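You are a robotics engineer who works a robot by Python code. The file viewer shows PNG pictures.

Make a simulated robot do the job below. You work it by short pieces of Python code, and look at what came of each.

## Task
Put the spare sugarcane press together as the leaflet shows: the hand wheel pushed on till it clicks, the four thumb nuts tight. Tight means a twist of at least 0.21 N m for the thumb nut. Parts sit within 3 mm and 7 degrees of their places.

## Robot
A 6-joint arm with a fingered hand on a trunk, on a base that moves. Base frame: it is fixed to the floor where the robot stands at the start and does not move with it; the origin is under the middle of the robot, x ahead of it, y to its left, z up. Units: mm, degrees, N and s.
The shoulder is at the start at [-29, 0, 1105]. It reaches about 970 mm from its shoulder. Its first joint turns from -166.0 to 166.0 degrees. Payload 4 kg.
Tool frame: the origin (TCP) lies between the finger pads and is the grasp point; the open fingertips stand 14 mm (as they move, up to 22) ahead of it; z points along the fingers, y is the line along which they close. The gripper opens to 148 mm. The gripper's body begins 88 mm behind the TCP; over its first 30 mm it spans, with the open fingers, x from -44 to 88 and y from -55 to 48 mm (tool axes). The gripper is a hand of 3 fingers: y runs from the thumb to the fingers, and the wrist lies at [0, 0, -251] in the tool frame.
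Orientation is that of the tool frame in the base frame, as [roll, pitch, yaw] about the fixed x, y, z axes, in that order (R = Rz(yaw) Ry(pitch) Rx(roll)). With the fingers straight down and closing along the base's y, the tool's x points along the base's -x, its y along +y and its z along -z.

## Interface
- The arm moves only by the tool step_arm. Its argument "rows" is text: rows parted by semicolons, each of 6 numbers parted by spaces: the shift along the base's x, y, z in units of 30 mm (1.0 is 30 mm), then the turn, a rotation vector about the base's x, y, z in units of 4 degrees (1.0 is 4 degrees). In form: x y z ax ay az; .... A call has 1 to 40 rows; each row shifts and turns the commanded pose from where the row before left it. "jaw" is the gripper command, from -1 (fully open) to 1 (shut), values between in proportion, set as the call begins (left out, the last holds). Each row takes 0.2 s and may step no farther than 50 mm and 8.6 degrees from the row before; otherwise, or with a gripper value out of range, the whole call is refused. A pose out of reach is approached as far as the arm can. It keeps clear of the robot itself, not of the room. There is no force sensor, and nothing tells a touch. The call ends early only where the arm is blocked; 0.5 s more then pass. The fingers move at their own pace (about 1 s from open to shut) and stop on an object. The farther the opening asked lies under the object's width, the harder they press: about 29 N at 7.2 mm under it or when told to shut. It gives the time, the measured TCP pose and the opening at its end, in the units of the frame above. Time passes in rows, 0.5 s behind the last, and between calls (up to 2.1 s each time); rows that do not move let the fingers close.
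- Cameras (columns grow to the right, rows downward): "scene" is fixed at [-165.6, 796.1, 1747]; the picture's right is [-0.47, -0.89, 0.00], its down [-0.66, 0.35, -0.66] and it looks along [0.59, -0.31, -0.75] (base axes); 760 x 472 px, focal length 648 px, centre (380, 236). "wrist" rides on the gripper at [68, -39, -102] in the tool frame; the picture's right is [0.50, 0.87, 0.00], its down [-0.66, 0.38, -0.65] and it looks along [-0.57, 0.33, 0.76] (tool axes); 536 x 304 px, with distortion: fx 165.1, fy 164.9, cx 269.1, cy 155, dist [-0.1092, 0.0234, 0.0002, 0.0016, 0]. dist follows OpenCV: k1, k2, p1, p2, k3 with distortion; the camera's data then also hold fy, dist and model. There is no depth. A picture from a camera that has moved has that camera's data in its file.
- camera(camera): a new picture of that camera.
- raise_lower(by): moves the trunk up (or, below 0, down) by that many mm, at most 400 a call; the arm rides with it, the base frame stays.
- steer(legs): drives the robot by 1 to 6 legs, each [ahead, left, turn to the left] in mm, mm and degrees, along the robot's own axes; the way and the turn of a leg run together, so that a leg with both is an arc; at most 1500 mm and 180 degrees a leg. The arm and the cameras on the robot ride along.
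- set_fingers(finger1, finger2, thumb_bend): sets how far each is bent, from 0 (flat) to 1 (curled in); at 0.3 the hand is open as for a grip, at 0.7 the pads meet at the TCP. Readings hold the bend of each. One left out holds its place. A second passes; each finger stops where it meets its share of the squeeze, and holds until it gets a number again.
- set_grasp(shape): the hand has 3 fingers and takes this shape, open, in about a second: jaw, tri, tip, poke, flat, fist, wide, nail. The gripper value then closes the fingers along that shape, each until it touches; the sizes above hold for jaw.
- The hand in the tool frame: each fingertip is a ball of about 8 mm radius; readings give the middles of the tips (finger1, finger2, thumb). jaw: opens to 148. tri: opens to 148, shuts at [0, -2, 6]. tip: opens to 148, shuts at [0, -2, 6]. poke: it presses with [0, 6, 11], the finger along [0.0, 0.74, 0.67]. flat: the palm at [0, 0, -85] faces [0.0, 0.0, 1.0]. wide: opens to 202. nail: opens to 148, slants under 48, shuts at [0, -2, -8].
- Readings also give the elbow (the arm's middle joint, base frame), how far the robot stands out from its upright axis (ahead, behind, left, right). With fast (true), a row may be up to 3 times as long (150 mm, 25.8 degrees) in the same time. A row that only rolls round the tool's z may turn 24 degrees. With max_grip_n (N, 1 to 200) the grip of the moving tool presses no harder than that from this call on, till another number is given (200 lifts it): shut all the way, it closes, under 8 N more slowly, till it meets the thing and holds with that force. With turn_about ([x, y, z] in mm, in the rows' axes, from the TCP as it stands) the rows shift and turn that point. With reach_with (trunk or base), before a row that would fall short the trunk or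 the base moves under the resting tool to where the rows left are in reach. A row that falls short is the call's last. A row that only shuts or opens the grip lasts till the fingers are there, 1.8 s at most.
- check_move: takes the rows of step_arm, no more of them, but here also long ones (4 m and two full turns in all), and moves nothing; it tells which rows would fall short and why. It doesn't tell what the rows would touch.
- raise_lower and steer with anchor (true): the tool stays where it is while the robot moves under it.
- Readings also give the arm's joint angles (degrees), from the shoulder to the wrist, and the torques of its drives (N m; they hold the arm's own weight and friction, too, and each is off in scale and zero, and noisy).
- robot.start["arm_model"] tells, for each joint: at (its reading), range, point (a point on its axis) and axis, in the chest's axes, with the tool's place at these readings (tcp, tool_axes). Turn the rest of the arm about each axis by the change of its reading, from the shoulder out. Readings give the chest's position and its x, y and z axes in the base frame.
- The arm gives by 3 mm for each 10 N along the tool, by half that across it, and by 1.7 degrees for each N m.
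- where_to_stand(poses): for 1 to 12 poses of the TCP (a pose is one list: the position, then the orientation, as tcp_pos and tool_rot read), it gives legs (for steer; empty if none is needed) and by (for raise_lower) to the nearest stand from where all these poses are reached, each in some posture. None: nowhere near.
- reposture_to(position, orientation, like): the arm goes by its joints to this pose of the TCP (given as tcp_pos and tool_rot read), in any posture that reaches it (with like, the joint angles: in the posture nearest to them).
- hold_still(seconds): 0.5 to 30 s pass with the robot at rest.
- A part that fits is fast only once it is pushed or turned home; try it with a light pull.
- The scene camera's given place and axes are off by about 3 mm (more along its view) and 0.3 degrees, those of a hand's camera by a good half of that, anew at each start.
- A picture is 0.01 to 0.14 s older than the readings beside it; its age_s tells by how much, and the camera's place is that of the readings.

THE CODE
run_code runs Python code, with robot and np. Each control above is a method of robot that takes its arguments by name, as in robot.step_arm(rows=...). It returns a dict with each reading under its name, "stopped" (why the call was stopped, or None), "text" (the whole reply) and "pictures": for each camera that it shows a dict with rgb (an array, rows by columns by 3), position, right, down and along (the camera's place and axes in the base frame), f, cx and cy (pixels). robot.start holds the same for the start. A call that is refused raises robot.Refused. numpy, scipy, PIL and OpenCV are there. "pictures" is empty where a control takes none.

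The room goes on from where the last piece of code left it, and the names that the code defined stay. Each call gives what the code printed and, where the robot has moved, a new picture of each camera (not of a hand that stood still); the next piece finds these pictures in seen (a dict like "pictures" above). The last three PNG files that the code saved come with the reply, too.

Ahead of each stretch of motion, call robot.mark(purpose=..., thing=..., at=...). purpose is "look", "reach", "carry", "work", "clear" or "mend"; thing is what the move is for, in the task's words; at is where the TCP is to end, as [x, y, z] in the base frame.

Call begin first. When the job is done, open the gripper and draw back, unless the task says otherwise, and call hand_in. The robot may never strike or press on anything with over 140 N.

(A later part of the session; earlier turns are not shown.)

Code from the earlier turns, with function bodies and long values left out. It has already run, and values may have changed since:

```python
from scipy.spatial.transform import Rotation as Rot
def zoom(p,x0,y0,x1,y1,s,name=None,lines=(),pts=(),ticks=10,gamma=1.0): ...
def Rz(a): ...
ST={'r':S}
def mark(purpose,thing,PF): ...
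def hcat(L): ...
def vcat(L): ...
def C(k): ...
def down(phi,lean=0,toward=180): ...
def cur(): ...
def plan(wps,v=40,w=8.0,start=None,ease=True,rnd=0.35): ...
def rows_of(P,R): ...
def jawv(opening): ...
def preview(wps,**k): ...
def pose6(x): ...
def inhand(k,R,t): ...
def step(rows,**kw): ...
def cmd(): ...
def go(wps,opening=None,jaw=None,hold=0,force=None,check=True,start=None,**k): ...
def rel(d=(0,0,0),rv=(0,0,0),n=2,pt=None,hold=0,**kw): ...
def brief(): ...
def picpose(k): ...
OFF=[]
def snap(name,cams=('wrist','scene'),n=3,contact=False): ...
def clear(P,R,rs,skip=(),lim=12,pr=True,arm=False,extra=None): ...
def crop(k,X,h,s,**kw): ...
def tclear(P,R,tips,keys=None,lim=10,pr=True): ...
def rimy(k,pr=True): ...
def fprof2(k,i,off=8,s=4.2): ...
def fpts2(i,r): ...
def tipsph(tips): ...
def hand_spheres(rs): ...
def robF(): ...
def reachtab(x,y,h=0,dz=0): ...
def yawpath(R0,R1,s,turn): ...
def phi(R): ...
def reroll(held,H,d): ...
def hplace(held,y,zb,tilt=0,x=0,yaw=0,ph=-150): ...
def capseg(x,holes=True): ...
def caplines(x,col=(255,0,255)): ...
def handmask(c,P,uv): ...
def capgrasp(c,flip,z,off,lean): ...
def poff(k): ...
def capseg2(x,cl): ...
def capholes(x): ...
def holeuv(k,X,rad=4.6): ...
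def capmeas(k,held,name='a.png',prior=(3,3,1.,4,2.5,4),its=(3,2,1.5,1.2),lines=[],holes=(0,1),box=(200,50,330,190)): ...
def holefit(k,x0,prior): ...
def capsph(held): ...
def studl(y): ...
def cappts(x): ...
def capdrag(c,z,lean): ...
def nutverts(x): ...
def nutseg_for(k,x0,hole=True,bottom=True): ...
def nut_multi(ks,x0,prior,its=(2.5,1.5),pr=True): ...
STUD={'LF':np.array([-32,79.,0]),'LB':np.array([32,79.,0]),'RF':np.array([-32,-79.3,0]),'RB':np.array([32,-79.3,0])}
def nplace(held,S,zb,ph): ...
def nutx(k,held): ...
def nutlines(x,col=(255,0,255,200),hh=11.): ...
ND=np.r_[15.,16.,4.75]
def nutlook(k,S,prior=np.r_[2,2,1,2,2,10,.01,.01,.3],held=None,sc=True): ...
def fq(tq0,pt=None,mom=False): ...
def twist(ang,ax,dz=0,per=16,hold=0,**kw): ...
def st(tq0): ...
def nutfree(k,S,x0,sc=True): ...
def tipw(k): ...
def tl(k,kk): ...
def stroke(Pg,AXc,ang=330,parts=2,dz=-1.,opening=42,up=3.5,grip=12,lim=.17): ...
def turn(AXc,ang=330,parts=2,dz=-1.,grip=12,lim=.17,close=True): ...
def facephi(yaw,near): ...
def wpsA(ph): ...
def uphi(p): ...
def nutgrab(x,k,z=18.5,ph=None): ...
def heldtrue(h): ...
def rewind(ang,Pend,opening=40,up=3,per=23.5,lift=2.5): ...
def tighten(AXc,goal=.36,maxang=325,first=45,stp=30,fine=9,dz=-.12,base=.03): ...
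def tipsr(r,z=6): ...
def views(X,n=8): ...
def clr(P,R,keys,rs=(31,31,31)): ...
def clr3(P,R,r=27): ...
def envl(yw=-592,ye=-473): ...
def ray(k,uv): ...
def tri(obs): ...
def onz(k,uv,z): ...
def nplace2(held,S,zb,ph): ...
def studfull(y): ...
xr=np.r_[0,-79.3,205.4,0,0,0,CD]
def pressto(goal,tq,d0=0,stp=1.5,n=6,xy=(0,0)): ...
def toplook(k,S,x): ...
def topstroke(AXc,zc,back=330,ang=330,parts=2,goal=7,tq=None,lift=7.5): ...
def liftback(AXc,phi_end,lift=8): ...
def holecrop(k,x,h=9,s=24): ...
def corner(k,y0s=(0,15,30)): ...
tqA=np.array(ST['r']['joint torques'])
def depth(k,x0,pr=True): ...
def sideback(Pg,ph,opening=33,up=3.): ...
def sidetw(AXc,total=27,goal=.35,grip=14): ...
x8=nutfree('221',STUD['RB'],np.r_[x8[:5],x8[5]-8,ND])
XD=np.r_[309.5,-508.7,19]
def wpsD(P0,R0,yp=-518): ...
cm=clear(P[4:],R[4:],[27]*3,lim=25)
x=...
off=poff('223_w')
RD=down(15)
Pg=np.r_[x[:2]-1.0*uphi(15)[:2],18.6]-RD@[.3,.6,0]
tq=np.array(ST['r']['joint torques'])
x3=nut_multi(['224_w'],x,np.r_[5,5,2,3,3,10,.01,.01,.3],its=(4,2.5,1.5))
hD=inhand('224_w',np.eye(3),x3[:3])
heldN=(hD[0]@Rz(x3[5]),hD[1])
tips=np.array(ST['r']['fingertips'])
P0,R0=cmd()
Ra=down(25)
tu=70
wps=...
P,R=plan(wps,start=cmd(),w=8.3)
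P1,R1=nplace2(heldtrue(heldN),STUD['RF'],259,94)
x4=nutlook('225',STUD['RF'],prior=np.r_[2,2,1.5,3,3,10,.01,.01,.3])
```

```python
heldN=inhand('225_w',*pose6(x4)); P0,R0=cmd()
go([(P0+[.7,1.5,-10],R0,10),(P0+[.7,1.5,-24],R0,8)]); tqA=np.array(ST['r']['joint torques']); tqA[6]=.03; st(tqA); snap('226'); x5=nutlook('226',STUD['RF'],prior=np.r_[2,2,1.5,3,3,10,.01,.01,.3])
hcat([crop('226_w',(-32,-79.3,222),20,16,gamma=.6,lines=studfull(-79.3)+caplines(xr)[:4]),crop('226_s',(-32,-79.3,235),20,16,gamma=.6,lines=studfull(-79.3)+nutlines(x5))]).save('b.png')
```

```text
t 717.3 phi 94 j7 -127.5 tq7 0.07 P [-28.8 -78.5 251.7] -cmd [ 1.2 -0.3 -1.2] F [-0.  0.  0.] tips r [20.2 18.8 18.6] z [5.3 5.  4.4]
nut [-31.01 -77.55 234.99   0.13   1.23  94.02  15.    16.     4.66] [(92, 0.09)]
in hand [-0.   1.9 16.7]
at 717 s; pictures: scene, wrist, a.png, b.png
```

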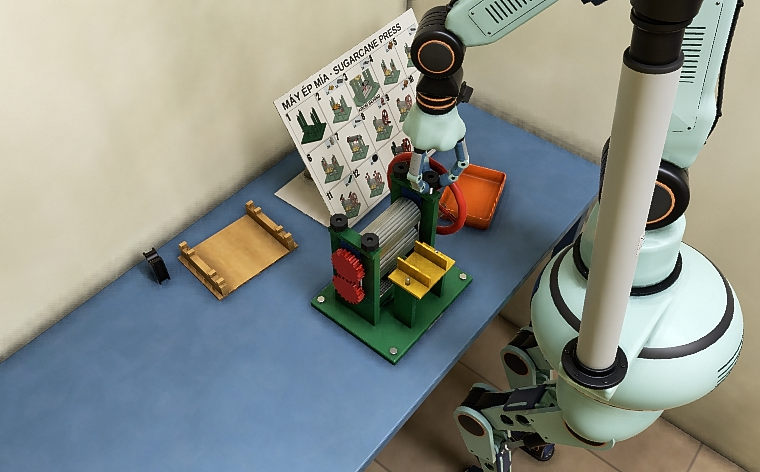

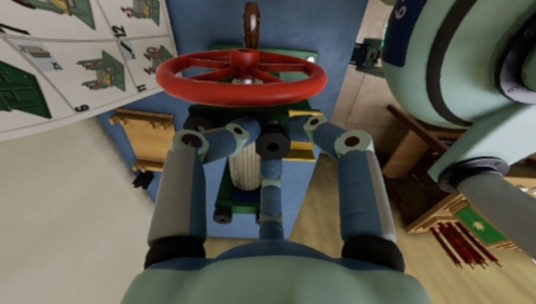

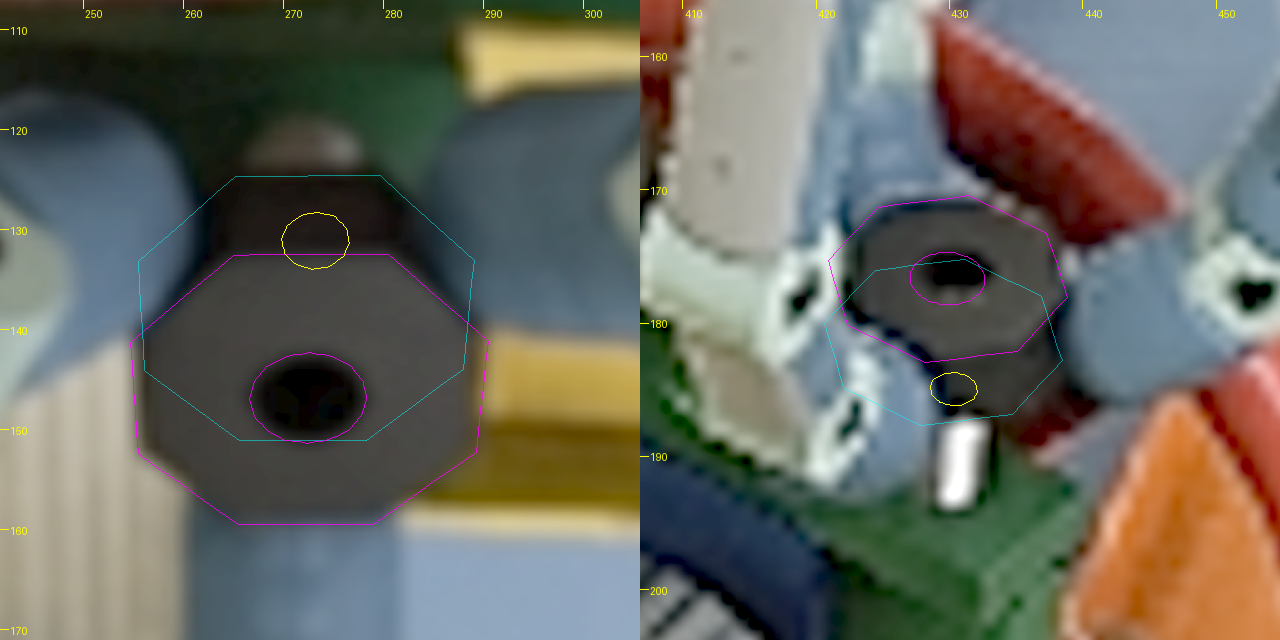

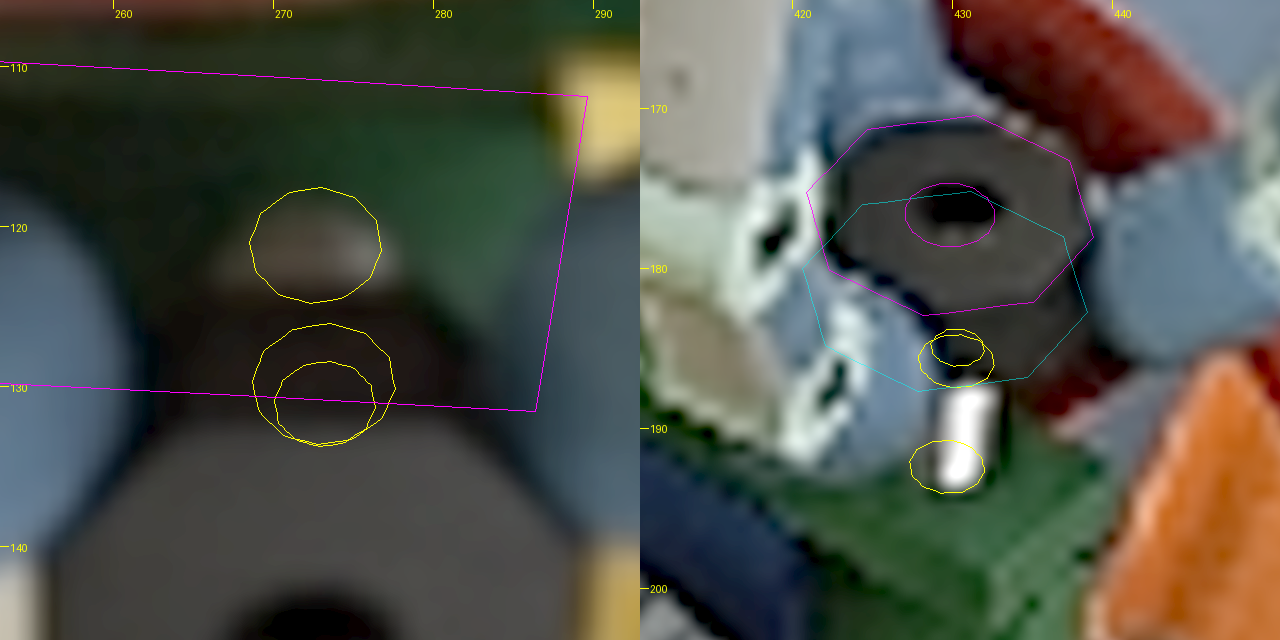

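```python
rel((-.6,0,-1.5),n=1)
for d in(-5,-4,-3,-2,-2):
    rel((0,0,d),n=1); f=st(tqA)
    if f[2]>3. or np.abs(f[:2]).max()>5: break
snap('227',contact=True); x6=nutlook('227',STUD['RF'],prior=np.r_[2,2,1.5,3,3,10,.01,.01,.3]); print(rimy('227_s'),cmd()[0])
```

```text
t 718.6 phi 94 j7 -127.3 tq7 0.05 P [-29.9 -78.8 245.5] -cmd [ 0.7 -0.7 -0.9] F [ 0.3 -0.9  1. ] tips r [20.2 18.8 18.6] z [5.3 5.  4.4]
t 719.1 phi 94 j7 -127.1 tq7 0.06 P [-30.8 -78.9 241.6] -cmd [-0.2 -0.8 -0.8] F [ 0.5 -2.5  2. ] tips r [20.2 18.8 18.6] z [5.3 5.  4.4]
t 719.8 phi 94 j7 -127.1 tq7 0.04 P [-31.5 -79.3 236.3] -cmd [-0.9 -1.2 -3.1] F [ 1.8 -3.6  0. ] tips r [20.2 18.8 18.9] z [5.3 5.  5.2]
t 720.3 phi 94 j7 -127.3 tq7 0.02 P [-31.8 -79.4 236.2] -cmd [-1.2 -1.3 -1.2] F [ 1.  -1.3  2.3] tips r [20.2 18.8 18.9] z [6.2 5.  5.2]
t 720.6 phi 94 j7 -127.3 tq7 0.0 P [-31.2 -79.6 237. ] -cmd [-0.6 -1.5  1.6] F [ 0.1 -1.3 10.2] tips r [20.2 18.8 18.9] z [6.2 5.  5.2]
nut [-31.78 -78.26 220.35  -0.67   0.17  94.12  15.    16.     4.7 ] [(91, 0.07)]
in hand [-0.3  1.4 16.3]
-107.73 [-30.6 -78.1 235.4]
at 721 s; pictures: scene, wrist, a.png
```

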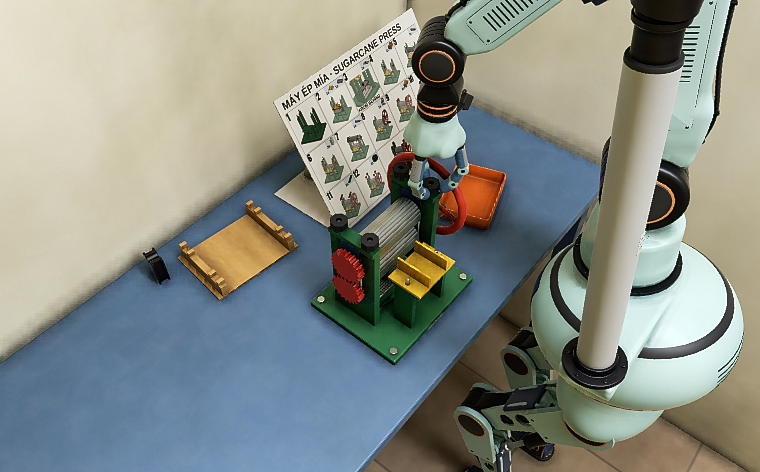

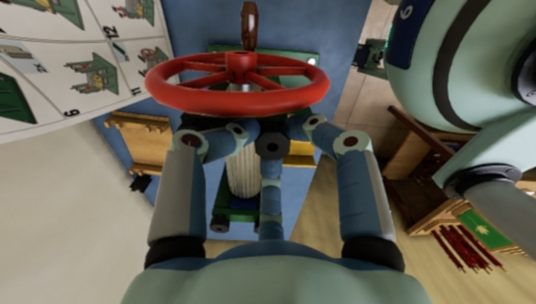

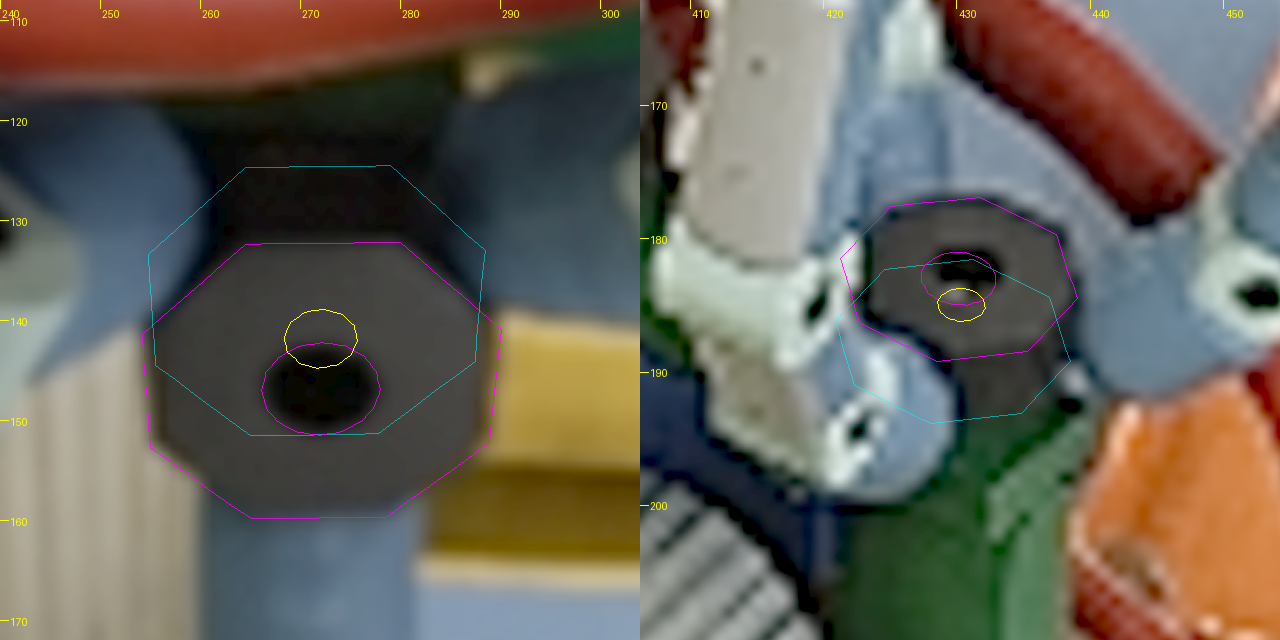

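```python
P0,R0=cmd(); mark('work','thumb nut',np.r_[-32,-79.3,256]); AX=np.array([-31.7,-78.9])
rel((0,0,2),n=1,jaw=jawv(35),max_grip_n=200,hold=1); st(tqA); P0,R0=cmd(); Rt=down(130)
wps=[(P0+[-.5,-.3,15],R0,9),(np.r_[AX,261],yawpath(R0,Rt,.15,36),9)]
P,R=plan(wps,start=cmd(),w=8.3); tclear(P,R,np.array(ST['r']['fingertips']),lim=8)
go(wps,w=8.3); P0,R0=cmd(); step(['0 0 0 0 0 0']+rows_of(*plan([(np.r_[AX,261.5],Rt)],start=cmd(),w=8.3,ease=False)),jaw=jawv(5)); tqT=np.array(ST['r']['joint torques']); tqT[6]=.03; st(tqT)
pressto(9,tqT,d0=6.5,stp=1.5,n=4); snap('228',contact=True); print(picpose('228_w')[0],cmd()[0])
toplook('228',STUD['RF'],np.r_[-32,-79.3,221.7,0,0,94,14.8,16,4.6])
```

```text
t 721.5 phi 94 j7 -127.1 tq7 0.02 P [-32.2 -78.9 235.6] -cmd [-1.6 -0.8 -1.8] F [ 0.2 -0.3  0.9] tips r [25.2 23.6 22.2] z [5.7 5.8 7.1]
[('capR', 5.4, 'thd', 0), ('whrim', 5.7, 'f1d', 0)]
t 725.0 phi 130 j7 -163.4 tq7 0.03 P [-32.9 -81.1 259.6] -cmd [-1.2 -2.2 -1.9] F [0. 0. 0.] tips r [10.4  9.9 11.2] z [6.4 5.5 5.8]
t 725.5 phi 130 j7 -163.2 tq7 0.07 P [-31.9 -79.2 255.1] -cmd [-0.2 -0.3  0.1] F [-0.1  0.1  5.2] tips r [10.4  9.9 10.2] z [6.4 5.5 5.9]
t 725.8 phi 130 j7 -163.0 tq7 0.07 P [-32.  -79.1 254.9] -cmd [-0.3 -0.2  1.4] F [-0.2 -1.3 14.2] tips r [10.4  9.9 10.2] z [6.4 5.5 5.9]
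[-31.2 -78.7 254.9] [-31.7 -78.9 253.5]
at 726 s; pictures: scene, wrist, a.png
```

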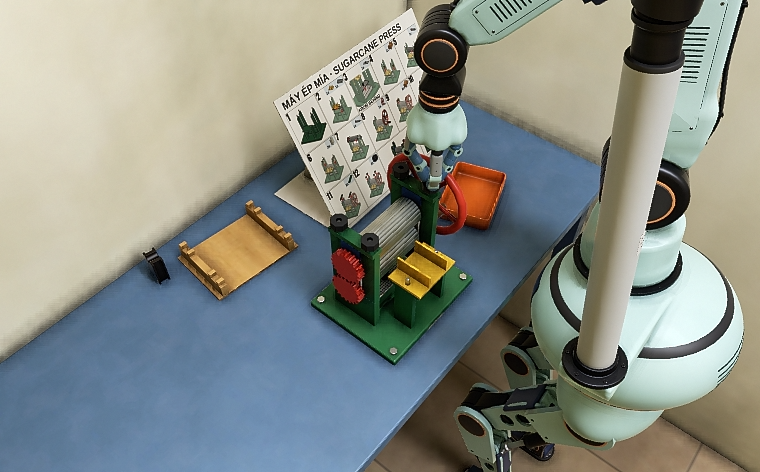

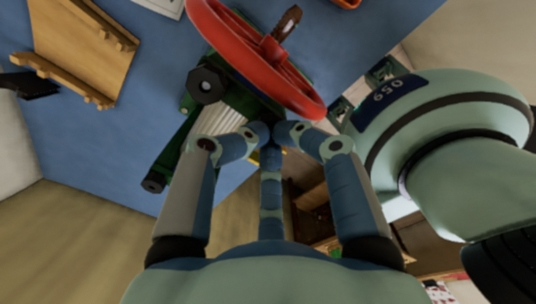

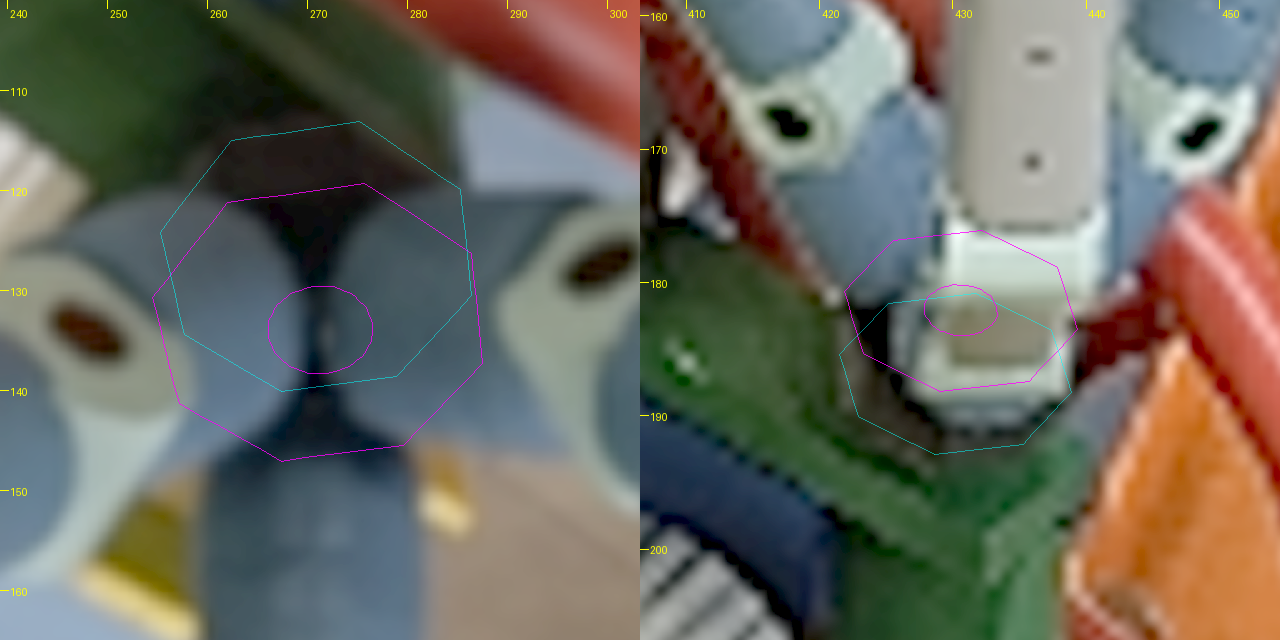

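```python
def spin(parts,name,dzr=-1.0):
    A=0; ks=[]
    for a in parts:
        twist(-a,AX,dz=dzr*a/330,per=21); f=st(tqT); A+=a; snap('%s_%d'%(name,A),contact=True); ks.append('%s_%d_w'%(name,A))
        if ST['r']['joint torques'][6]>.2 or np.abs(f[:2]).max()>10 or f[2]>22: print('stop'); break
    return ks
def strip(ks,f='a.png'): hcat([zoom(C(k),248,102,294,146,7,gamma=.5) for k in ks]).save(f)
ks=spin((157,172),'229',dzr=-.7); strip(['228_w']+ks); print(rimy(ks[-1][:-1]+'s'),cmd()[0])
```

```text
t 727.9 phi -27 j7 -6.1 tq7 0.09 P [-31.3 -80.2 253.8] -cmd [ 0.4 -1.3  0.6] F [ 0.5 -2.9  9.8] tips r [ 9.7  9.7 10.2] z [5.7 6.5 5.9]
t 730.3 phi 161 j7 165.8 tq7 0.07 P [-31.5 -79.7 253.9] -cmd [ 0.2 -0.8  1.1] F [3.  0.4 8.5] tips r [11.1 10.6 10.6] z [5.9 6.1 6.8]
-107.43 [-31.7 -78.9 252.8]
at 730 s; pictures: scene, wrist, a.png
```

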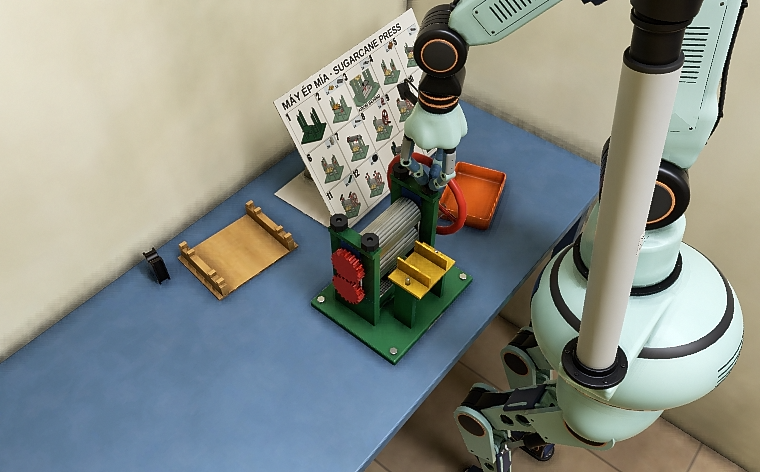

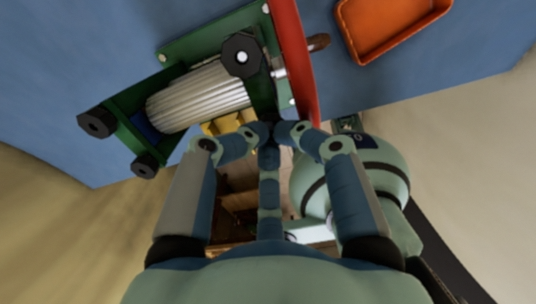

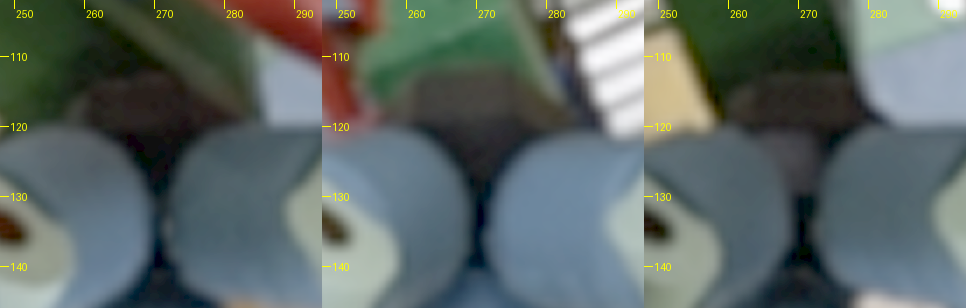

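```python
def topagain(zc,back=329,goal=9.5):
    P0,R0=cmd(); n=int(np.ceil(back/23.5)); P1=np.r_[AX,P0[2]+7]
    step(rows_of([P0,P0+[0,0,4],P1],[R0]*3)+rows_of([P1]*(n+1),[Rz(back*i/n)@R0 for i in range(n+1)])); st(tqT)
    return pressto(goal,tqT,d0=P1[2]-zc,stp=.8,n=3)
allk=[]
for j in range(2):
    topagain(cmd()[0][2]-.2,goal=8); snap('230%d_0'%j,contact=True); ks=spin((157,172),'230%d'%j,dzr=-1.0); allk.append(['230%d_0_w'%j]+ks)
    if len(ks)<2: break
vcat([hcat([zoom(C(k),248,102,294,146,7,gamma=.5) for k in kk]) for kk in allk]).save('a.png'); print(rimy(ks[-1][:-1]+'s'),cmd()[0])
```

```text
t 734.2 phi 130 j7 -163.2 tq7 0.02 P [-32.4 -79.6 258.5] -cmd [-0.7 -0.7 -1.3] F [ 0.2 -0.2  1. ] tips r [11.1 10.6 11.1] z [5.9 6.  6.9]
t 734.9 phi 130 j7 -162.9 tq7 0.07 P [-33.3 -79.7 253.6] -cmd [-1.6 -0.8  1. ] F [-0.7 -1.5  7.1] tips r [10.4 10.6 11.4] z [6.  6.  4.8]
t 735.6 phi 130 j7 -163.0 tq7 -0.02 P [-31.6 -77.8 253.5] -cmd [0.1 1.1 1.7] F [-0.4 -0.6  9.9] tips r [11.   9.6  9.2] z [5.7 5.9 5.7]
t 737.8 phi -27 j7 -6.2 tq7 0.03 P [-30.5 -80.2 253.8] -cmd [ 1.2 -1.3  2.5] F [ 0.1 -1.8 10.3] tips r [11.  10.5 10.4] z [5.7 6.2 5.7]
t 740.1 phi 162 j7 165.5 tq7 0.09 P [-33.3 -78.4 253.9] -cmd [-1.6  0.5  3.1] F [-5.   1.2 12.2] tips r [10.2 10.5 10.4] z [6.  6.3 5.7]
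t 743.8 phi 130 j7 -163.4 tq7 0.07 P [-32.7 -78.4 256.2] -cmd [-1.   0.5 -1.6] F [-0.1  0.4  1.3] tips r [10.1 10.7 10.4] z [6.1 5.9 5.7]
t 744.2 phi 130 j7 -163.2 tq7 0.07 P [-32.4 -77.7 251.7] -cmd [-0.7  1.2  1.1] F [-0.2  0.1  8.8] tips r [10.1 10.7  9.4] z [6.1 5.9 5.8]
t 746.2 phi -27 j7 -5.9 tq7 0.04 P [-31.1 -79.1 253. ] -cmd [ 0.6 -0.2  2.9] F [-1.7 -0.8 12.7] tips r [10.5 10.7  9.4] z [5.8 5.9 5.8]
t 748.5 phi 161 j7 165.2 tq7 0.08 P [-32.7 -77.9 251.7] -cmd [-1.   1.   2.1] F [-1.2  0.6 13.9] tips r [11.  10.7  9.4] z [6.4 5.9 5.8]
-107.49 [-31.7 -78.9 249.6]
at 748 s; pictures: scene, wrist, a.png
```

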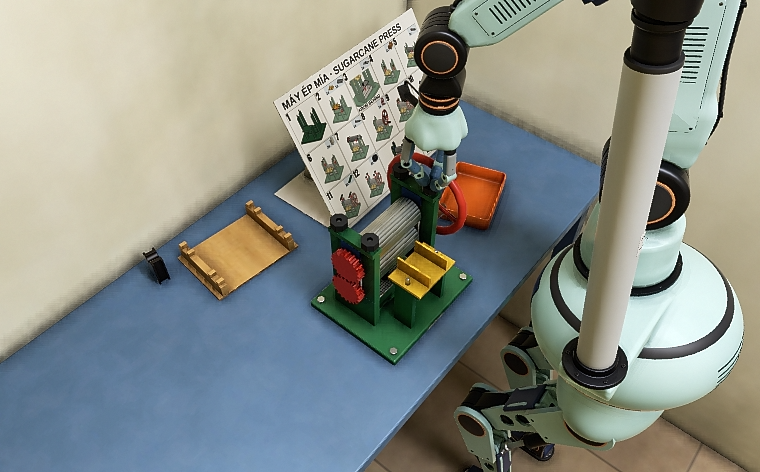

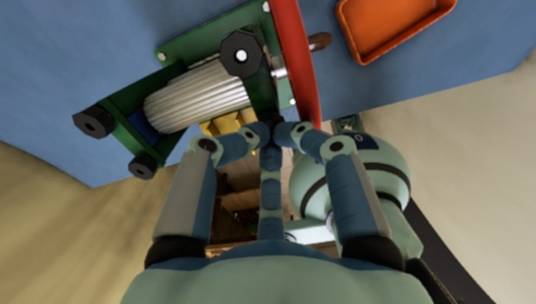

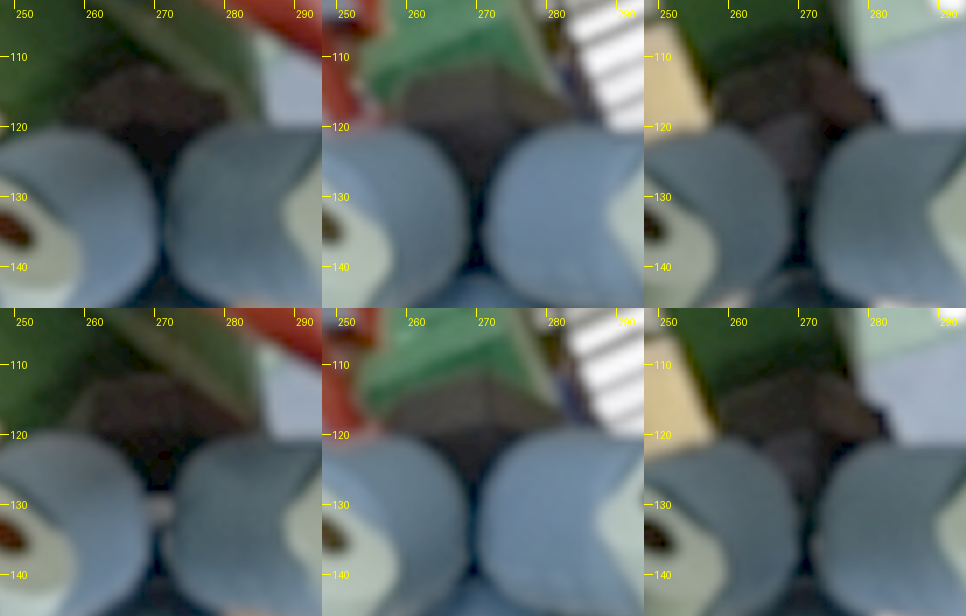

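```python
topagain(cmd()[0][2]+.3,goal=9.5); snap('231_0',contact=True); ks=spin((157,),'231',dzr=-1.0); strip(['231_0_w']+ks)
```

```text
t 752.8 phi 130 j7 -163.3 tq7 0.08 P [-32.6 -78.3 253.2] -cmd [-0.9  0.6 -3.4] F [-0.2  0.   2.1] tips r [10.6 10.7 11. ] z [6.1 5.9 6. ]
t 753.5 phi 130 j7 -163.3 tq7 0.08 P [-32.5 -78.3 252.2] -cmd [-0.8  0.6  2.3] F [-1.2 -0.3 16.8] tips r [10.6 11.7 10.3] z [6.1 5.5 5.9]
t 755.6 phi -27 j7 -6.1 tq7 0.02 P [-31.3 -78.7 251.1] -cmd [0.4 0.2 1.7] F [ 0.1  0.4 14.5] tips r [10.6  9.2 10.3] z [6.1 6.2 5.9]
at 756 s; pictures: scene, wrist, a.png
```

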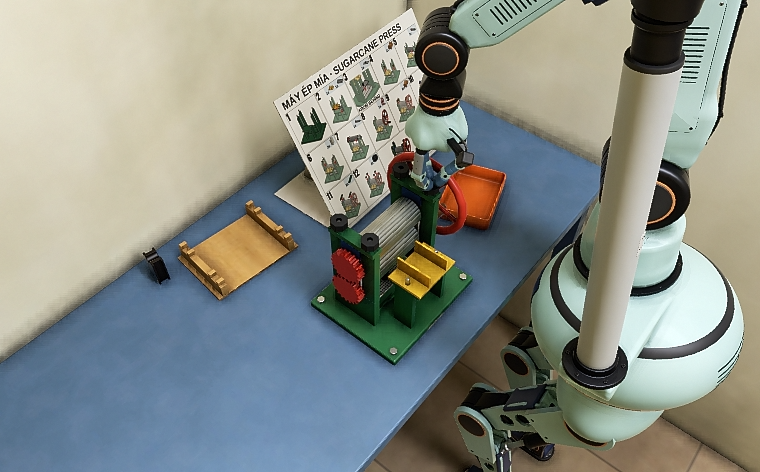

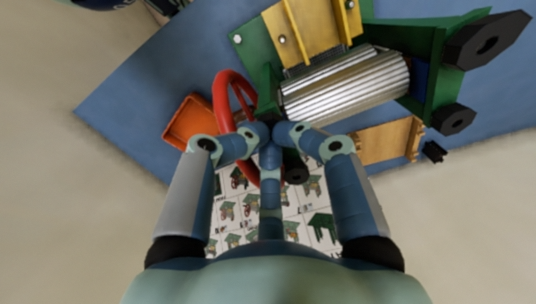

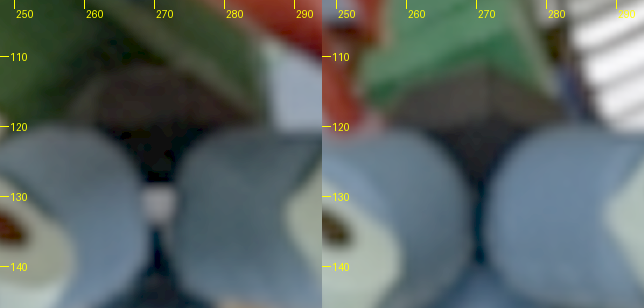

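```python
ks2=spin((55,57),'232',dzr=-1.0); strip(['231_0_w']+ks+ks2)
```

```text
t 756.7 phi -82 j7 48.2 tq7 0.07 P [-31.6 -79.1 250.9] -cmd [ 0.1 -0.2  1.7] F [-2.3 -0.9 15.8] tips r [10.6 10.6 10.3] z [6.1 5.3 5.9]
t 757.7 phi -139 j7 105.0 tq7 0.11 P [-32.1 -78.8 251.5] -cmd [-0.4  0.1  2.4] F [-4.9  0.8 18.2] tips r [10.6 10.4 10.3] z [6.1 6.1 5.9]
at 758 s; pictures: scene, wrist, a.png
```

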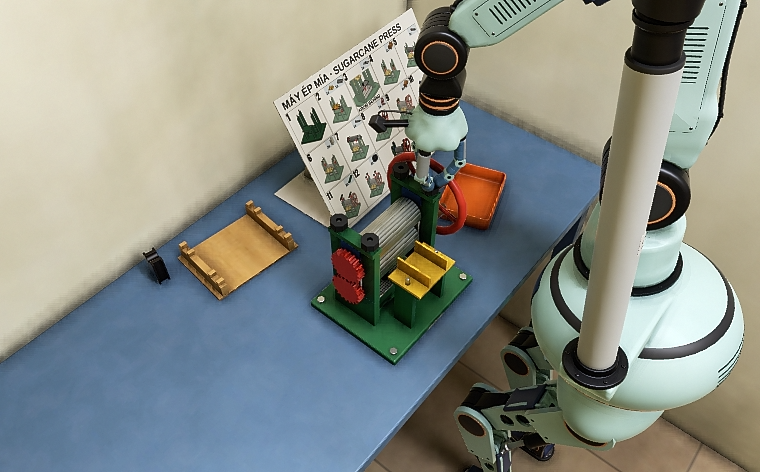

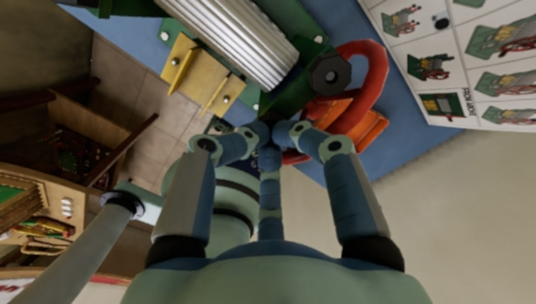

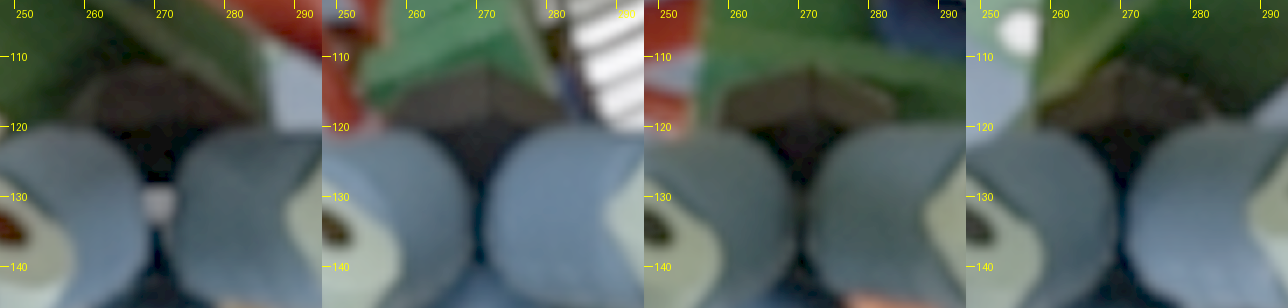

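```python
ks3=spin((28,32),'233',dzr=0); strip(ks2+ks3)
```

```text
t 758.6 phi -166 j7 133.7 tq7 0.14 P [-32.  -78.5 251.6] -cmd [-0.3  0.4  2.5] F [-2.5  1.  17.9] tips r [11.7 11.5 11.4] z [5.6 5.7 6.4]
t 759.5 phi 162 j7 165.2 tq7 0.17 P [-31.3 -79.2 250.8] -cmd [ 0.4 -0.3  1.7] F [-2.   1.1 17.5] tips r [11.2 10.7 10.2] z [5.6 6.2 6.2]
at 759 s; pictures: scene, wrist, a.png
```

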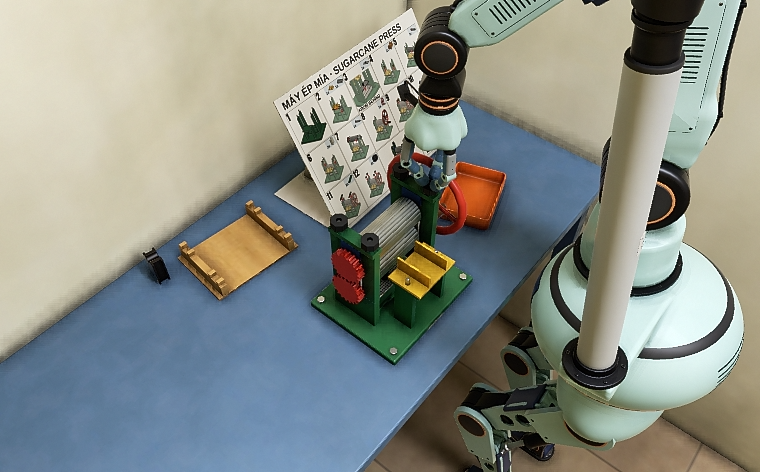

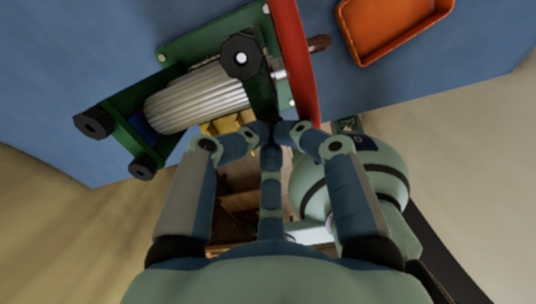

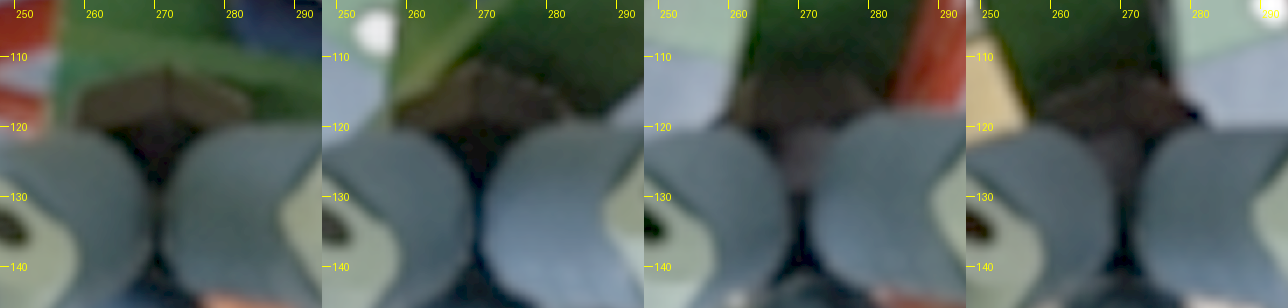

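```python
S=np.array([-32,-79.3,0])
for lo in(-170,-50):
  for r in(19.5,25):
    print(r,[(p,tclear([S+[0,0,236]],[down(p)],tipsr(r,5.3),keys=['whrim','nutRB'],pr=False)) for p in range(lo,lo+46,5)])
```

```text
19.5 [(-170, -8.1), (-165, -6.0), (-160, -3.7), (-155, -1.2), (-150, 1.5), (-145, 4.4), (-140, 4.4), (-135, 2.4), (-130, 0.5), (-125, -1.3)]
25 [(-170, -11.6), (-165, -9.3), (-160, -6.7), (-155, -3.8), (-150, -0.8), (-145, 2.4), (-140, 2.4), (-135, 0.3), (-130, -1.8), (-125, -3.7)]
19.5 [(-50, -8.1), (-45, -6.0), (-40, -3.7), (-35, -1.2), (-30, 1.5), (-25, 4.4), (-20, 5.4), (-15, 3.8), (-10, 2.3), (-5, 0.8)]
25 [(-50, -11.6), (-45, -9.3), (-40, -6.7), (-35, -3.8), (-30, -0.8), (-25, 2.4), (-20, 2.7), (-15, 0.9), (-10, -0.8), (-5, -2.6)]
at 759 s; pictures: none, as the robot has not moved
```

```python
def RL(p): return Rz(p+137)@down(-137,4,105)
for r in(19.5,25):
    print(r,[(p,tclear([S+[0,.6,236]],[RL(p)],tipsr(r,5.3),keys=['whrim','nutRB','capR'],pr=False)) for p in range(-160,-129,5)])
P0,R0=cmd(); P1=np.r_[AX+[0,.5],P0[2]+8.5]; Rm=Rz(56)@R0
step(rows_of([P0,P0+[0,0,4.5],P1],[R0]*3)+rows_of([P1]*4,[Rz(56*i/3)@R0 for i in range(4)])+rows_of([P1,P1],[Rm,RL(-141)]))
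step(['0 0 0 0 0 0'],jaw=jawv(35),max_grip_n=200); st(tqT); snap('234')
c=[nut_multi(['234_w'],np.r_[-33,-80,216,0,0,y0,ND],np.r_[2,2,1.5,.5,.5,15,.01,.01,.3],its=(4,3,2,1.5)) for y0 in(3,25)]
x7=nutfree('234',STUD['RF'],c[0]); print(picpose('234_w')[0],cmd()[0]); depth('234_w',x7)
```

```text
19.5 [(-160, -2.4), (-155, 0.1), (-150, 2.8), (-145, 5.6), (-140, 5.2), (-135, 3.2), (-130, 1.3)]
25 [(-160, -5.3), (-155, -2.5), (-150, 0.5), (-145, 3.7), (-140, 3.0), (-135, 0.9), (-130, -1.1)]
t 761.9 phi -141 j7 115.2 tq7 0.05 P [-32.9 -79.9 254. ] -cmd [-1.2 -1.5 -3.6] F [-0.1  0.2  1. ] tips r [25.2 25.4 25.9] z [6.9 5.8 6.7]
nut [-33.28 -79.4  216.37   0.01  -0.03   5.15  15.    16.     4.65] [(75, 0.1)]
nut [-33.16 -79.32 216.57   0.01  -0.02   6.23  15.    16.     4.65] [(74, 0.1)]
nut [-33.21 -79.32 216.51   0.05  -0.07   5.2   15.    16.     4.61] [(75, 0.1)]
[-31.5 -79.6 255. ] [-31.7 -78.4 257.6]
234_w edges 0.3 4.4 lev 68 -1 33 theta 35 depth 3.17 yaw 5.2
at 762 s; pictures: scene, wrist, a.png
```

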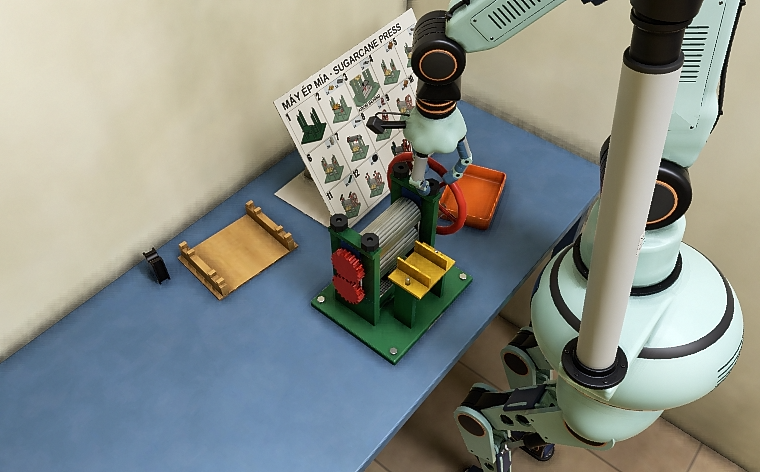

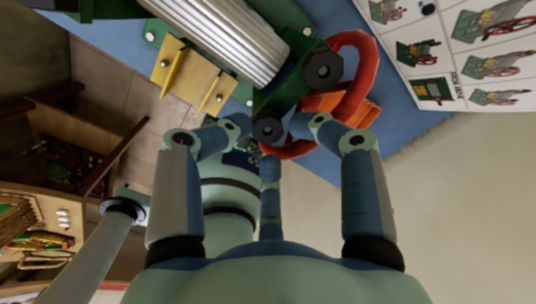

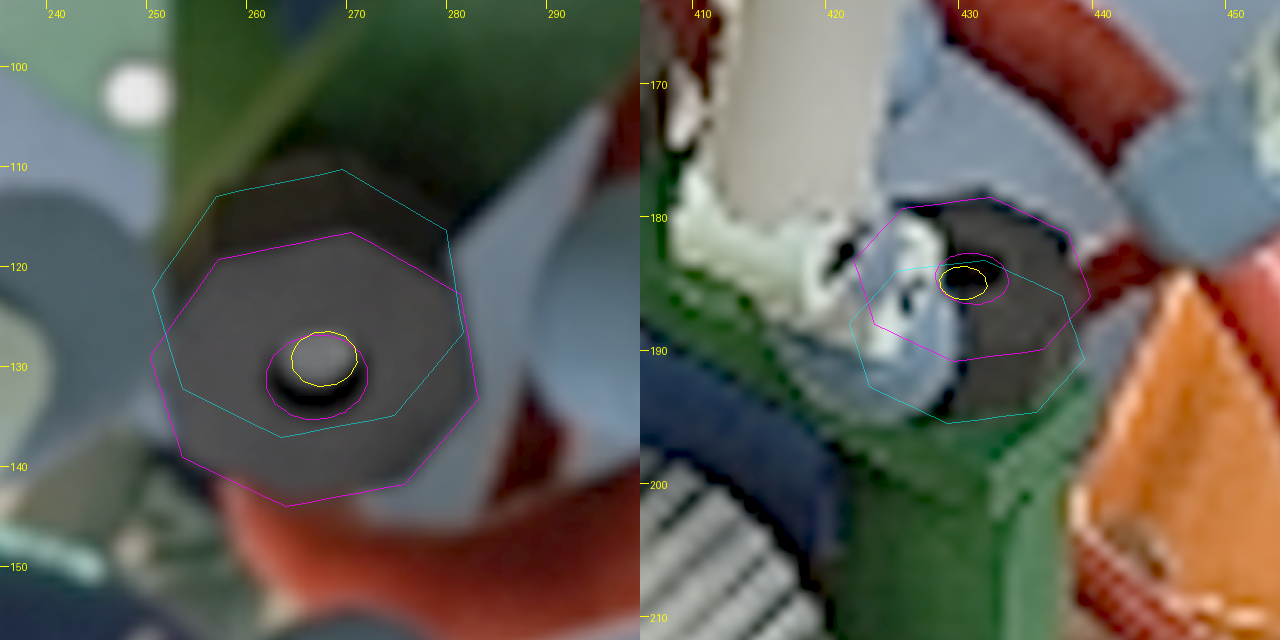

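```python
P0,R0=cmd(); Pg=np.r_[P0[0]-1.1,P0[1]+1.6,238.8]
go([(np.r_[Pg[:2],251],RL(-142),7),(Pg,RL(-136),8)],w=8.3); f=st(tqT)
tqA=np.array(ST['r']['joint torques']); tqA[6]=.04; AXs=Pg[:2]+np.array([.6,-1.3])
def sidetw2(steps,goal=.35,grip=26):
    step(['0 0 0 0 0 0'],jaw=1,max_grip_n=grip); f=st(tqA)
    if np.abs(f[:3]).max()>9: print('force'); return -1
    for d in steps:
        twist(-d,AXs); f=st(tqA); t=ST['r']['joint torques'][6]-.04
        c=tclear([(cur()[0]+cmd()[0]+[0,0,-2.5])/2],[cur()[1]],np.array(ST['r']['fingertips']),keys=['whrim'],pr=False); print('   rim',c)
        if t>=goal or np.abs(f[:2]).max()>11 or c<2.2: break
    return t
if np.abs(f[:3]).max()<4: print(sidetw2((12,5,4)))
snap('235',contact=True); x8=nutfree('235',STUD['RF'],np.r_[x7[:5],x7[5]-12,ND]); print(rimy('235_s'))
```

```text
t 763.0 phi -136 j7 112.1 tq7 0.01 P [-35.2 -76.2 235. ] -cmd [-2.4  0.6 -3.8] F [-0.1  0.2  0.9] tips r [25.2 25.4 25.9] z [6.9 5.8 6.7]
t 764.3 phi -136 j7 112.0 tq7 0.1 P [-33.3 -77.2 234.5] -cmd [-0.5 -0.4 -4.3] F [ 2.3  0.9 -1.7] tips r [21.6 19.4 18.5] z [5.6 6.3 6.6]
t 765.8 phi -148 j7 123.3 tq7 0.21 P [-33.3 -77.  234.5] -cmd [-0.8 -0.3 -4.3] F [ 0.8 -0.2 -6.3] tips r [20.2 17.9 17.9] z [4.9 6.  4.9]
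   rim 7.4
t 766.5 phi -152 j7 127.4 tq7 0.31 P [-32.8 -77.2 234.5] -cmd [-0.4 -0.5 -4.3] F [ 0.6  3.  -4.3] tips r [20.6 18.6 17.9] z [6.3 6.1 4.9]
   rim 3.5
t 767.0 phi -156 j7 131.1 tq7 0.39 P [-32.6 -77.  234.8] -cmd [-0.3 -0.3 -4. ] F [-0.3  2.2 -4.6] tips r [20.6 18.6 17.9] z [6.3 6.1 4.9]
   rim 1.5
0.35000000000000003
nut [-33.08 -79.26 216.22   0.09  -0.28 -10.9   15.    16.     4.73] [(79, 0.14)]
-107.97
at 767 s; pictures: scene, wrist, a.png
```

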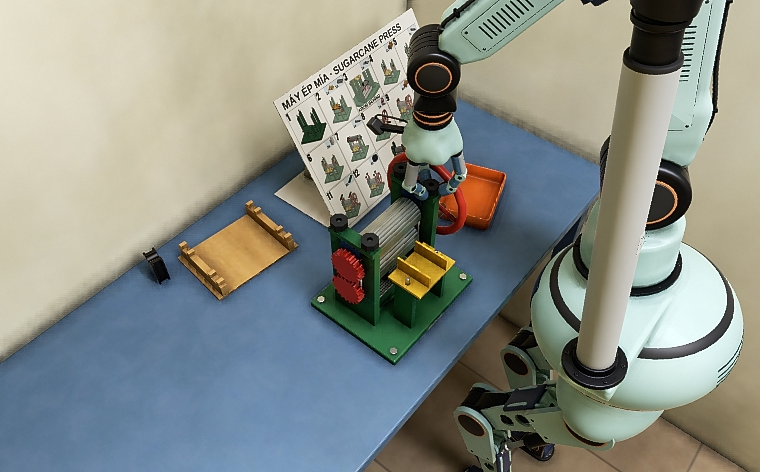

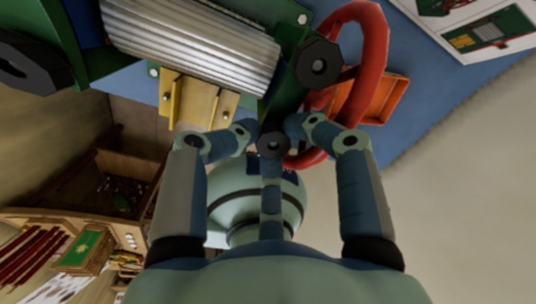

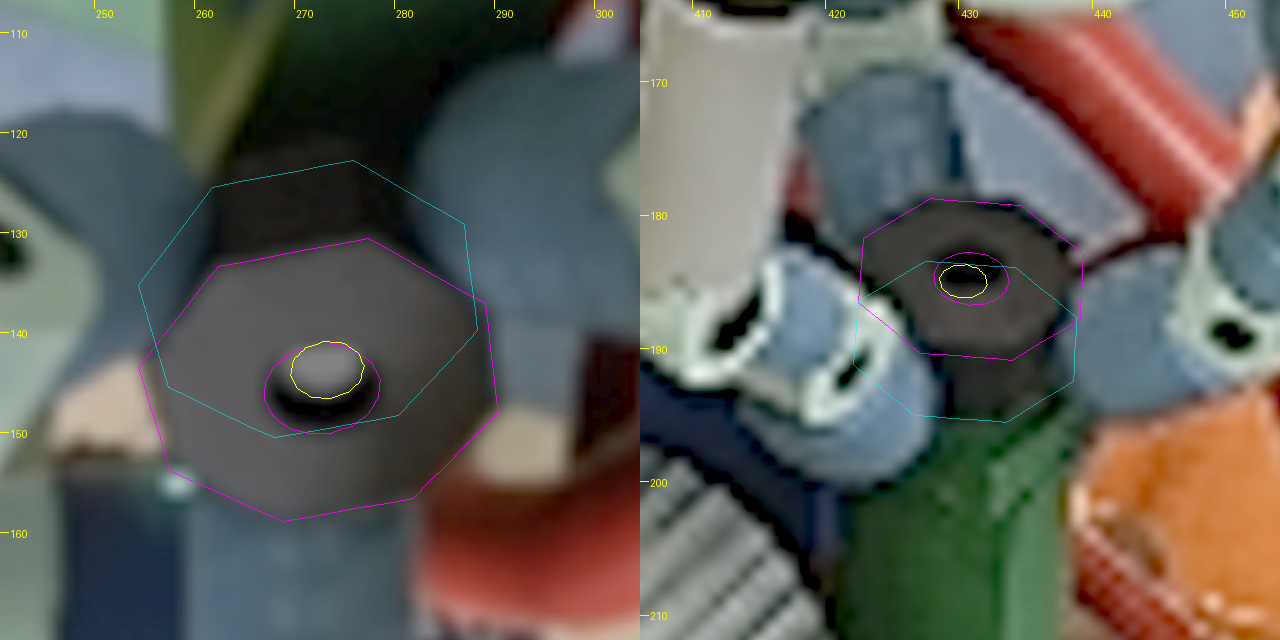

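```python
P0,R0=cmd()
step(rows_of([P0,P0+[0,.3,1.5],P0+[0,.3,2.5]],[R0,Rz(3)@R0,Rz(3)@R0])+['0 0 0 0 0 0'],jaw=jawv(33),max_grip_n=200)
P0,R0=cmd(); Pg2=Pg+[.5,-.3,.8]; step(rows_of([P0,(P0+Pg2)/2,Pg2],[R0,RL(-145),RL(-136.5)])); st(tqA)
print(sidetw2((9,4,3,3),goal=.37,grip=28))
snap('236',contact=True); x9=nutfree('236',STUD['RF'],np.r_[x8[:5],x8[5]-5,ND]); print(rimy('236_s'))
```

```text
t 769.6 phi -136 j7 111.7 tq7 0.03 P [-32.5 -77.7 235.3] -cmd [-0.2 -0.6 -4.3] F [ 0.7 -0.2 -1.5] tips r [24.6 24.2 23.9] z [5.5 6.  6.3]
t 770.5 phi -136 j7 111.9 tq7 0.03 P [-32.6 -77.6 234.4] -cmd [-0.3 -0.5 -5.2] F [ 1.2 -0.1 -0.7] tips r [18.7 19.8 18.4] z [6.6 4.8 4.6]
t 771.9 phi -145 j7 119.9 tq7 0.08 P [-32.8 -77.8 234.3] -cmd [-0.6 -0.7 -5.3] F [ 0.6  0.2 -6.2] tips r [18.8 19.4 18.4] z [4.3 5.3 4.6]
   rim 6.9
t 772.3 phi -149 j7 123.3 tq7 0.26 P [-32.8 -77.7 234.3] -cmd [-0.7 -0.6 -5.3] F [ 0.2 -0.2 -7.1] tips r [18.  18.9 18.8] z [5.1 4.8 4.5]
   rim 7.4
t 773.0 phi -152 j7 126.4 tq7 0.3 P [-32.7 -77.4 234.2] -cmd [-0.7 -0.3 -5.4] F [ 2.3 -2.5 -7.3] tips r [18.  18.9 18.8] z [5.1 4.8 4.5]
   rim 5.8
t 773.6 phi -155 j7 129.0 tq7 0.38 P [-32.4 -77.5 234.3] -cmd [-0.4 -0.4 -5.3] F [ 1.2 -1.1 -6.6] tips r [18.7 18.9 18.8] z [5.3 4.8 4.5]
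   rim 4.0
0.34
nut [-32.42 -79.41 216.43   0.06  -0.11 -13.81  15.    16.     4.56] [(83, 0.2)]
-107.89
at 774 s; pictures: scene, wrist, a.png
```

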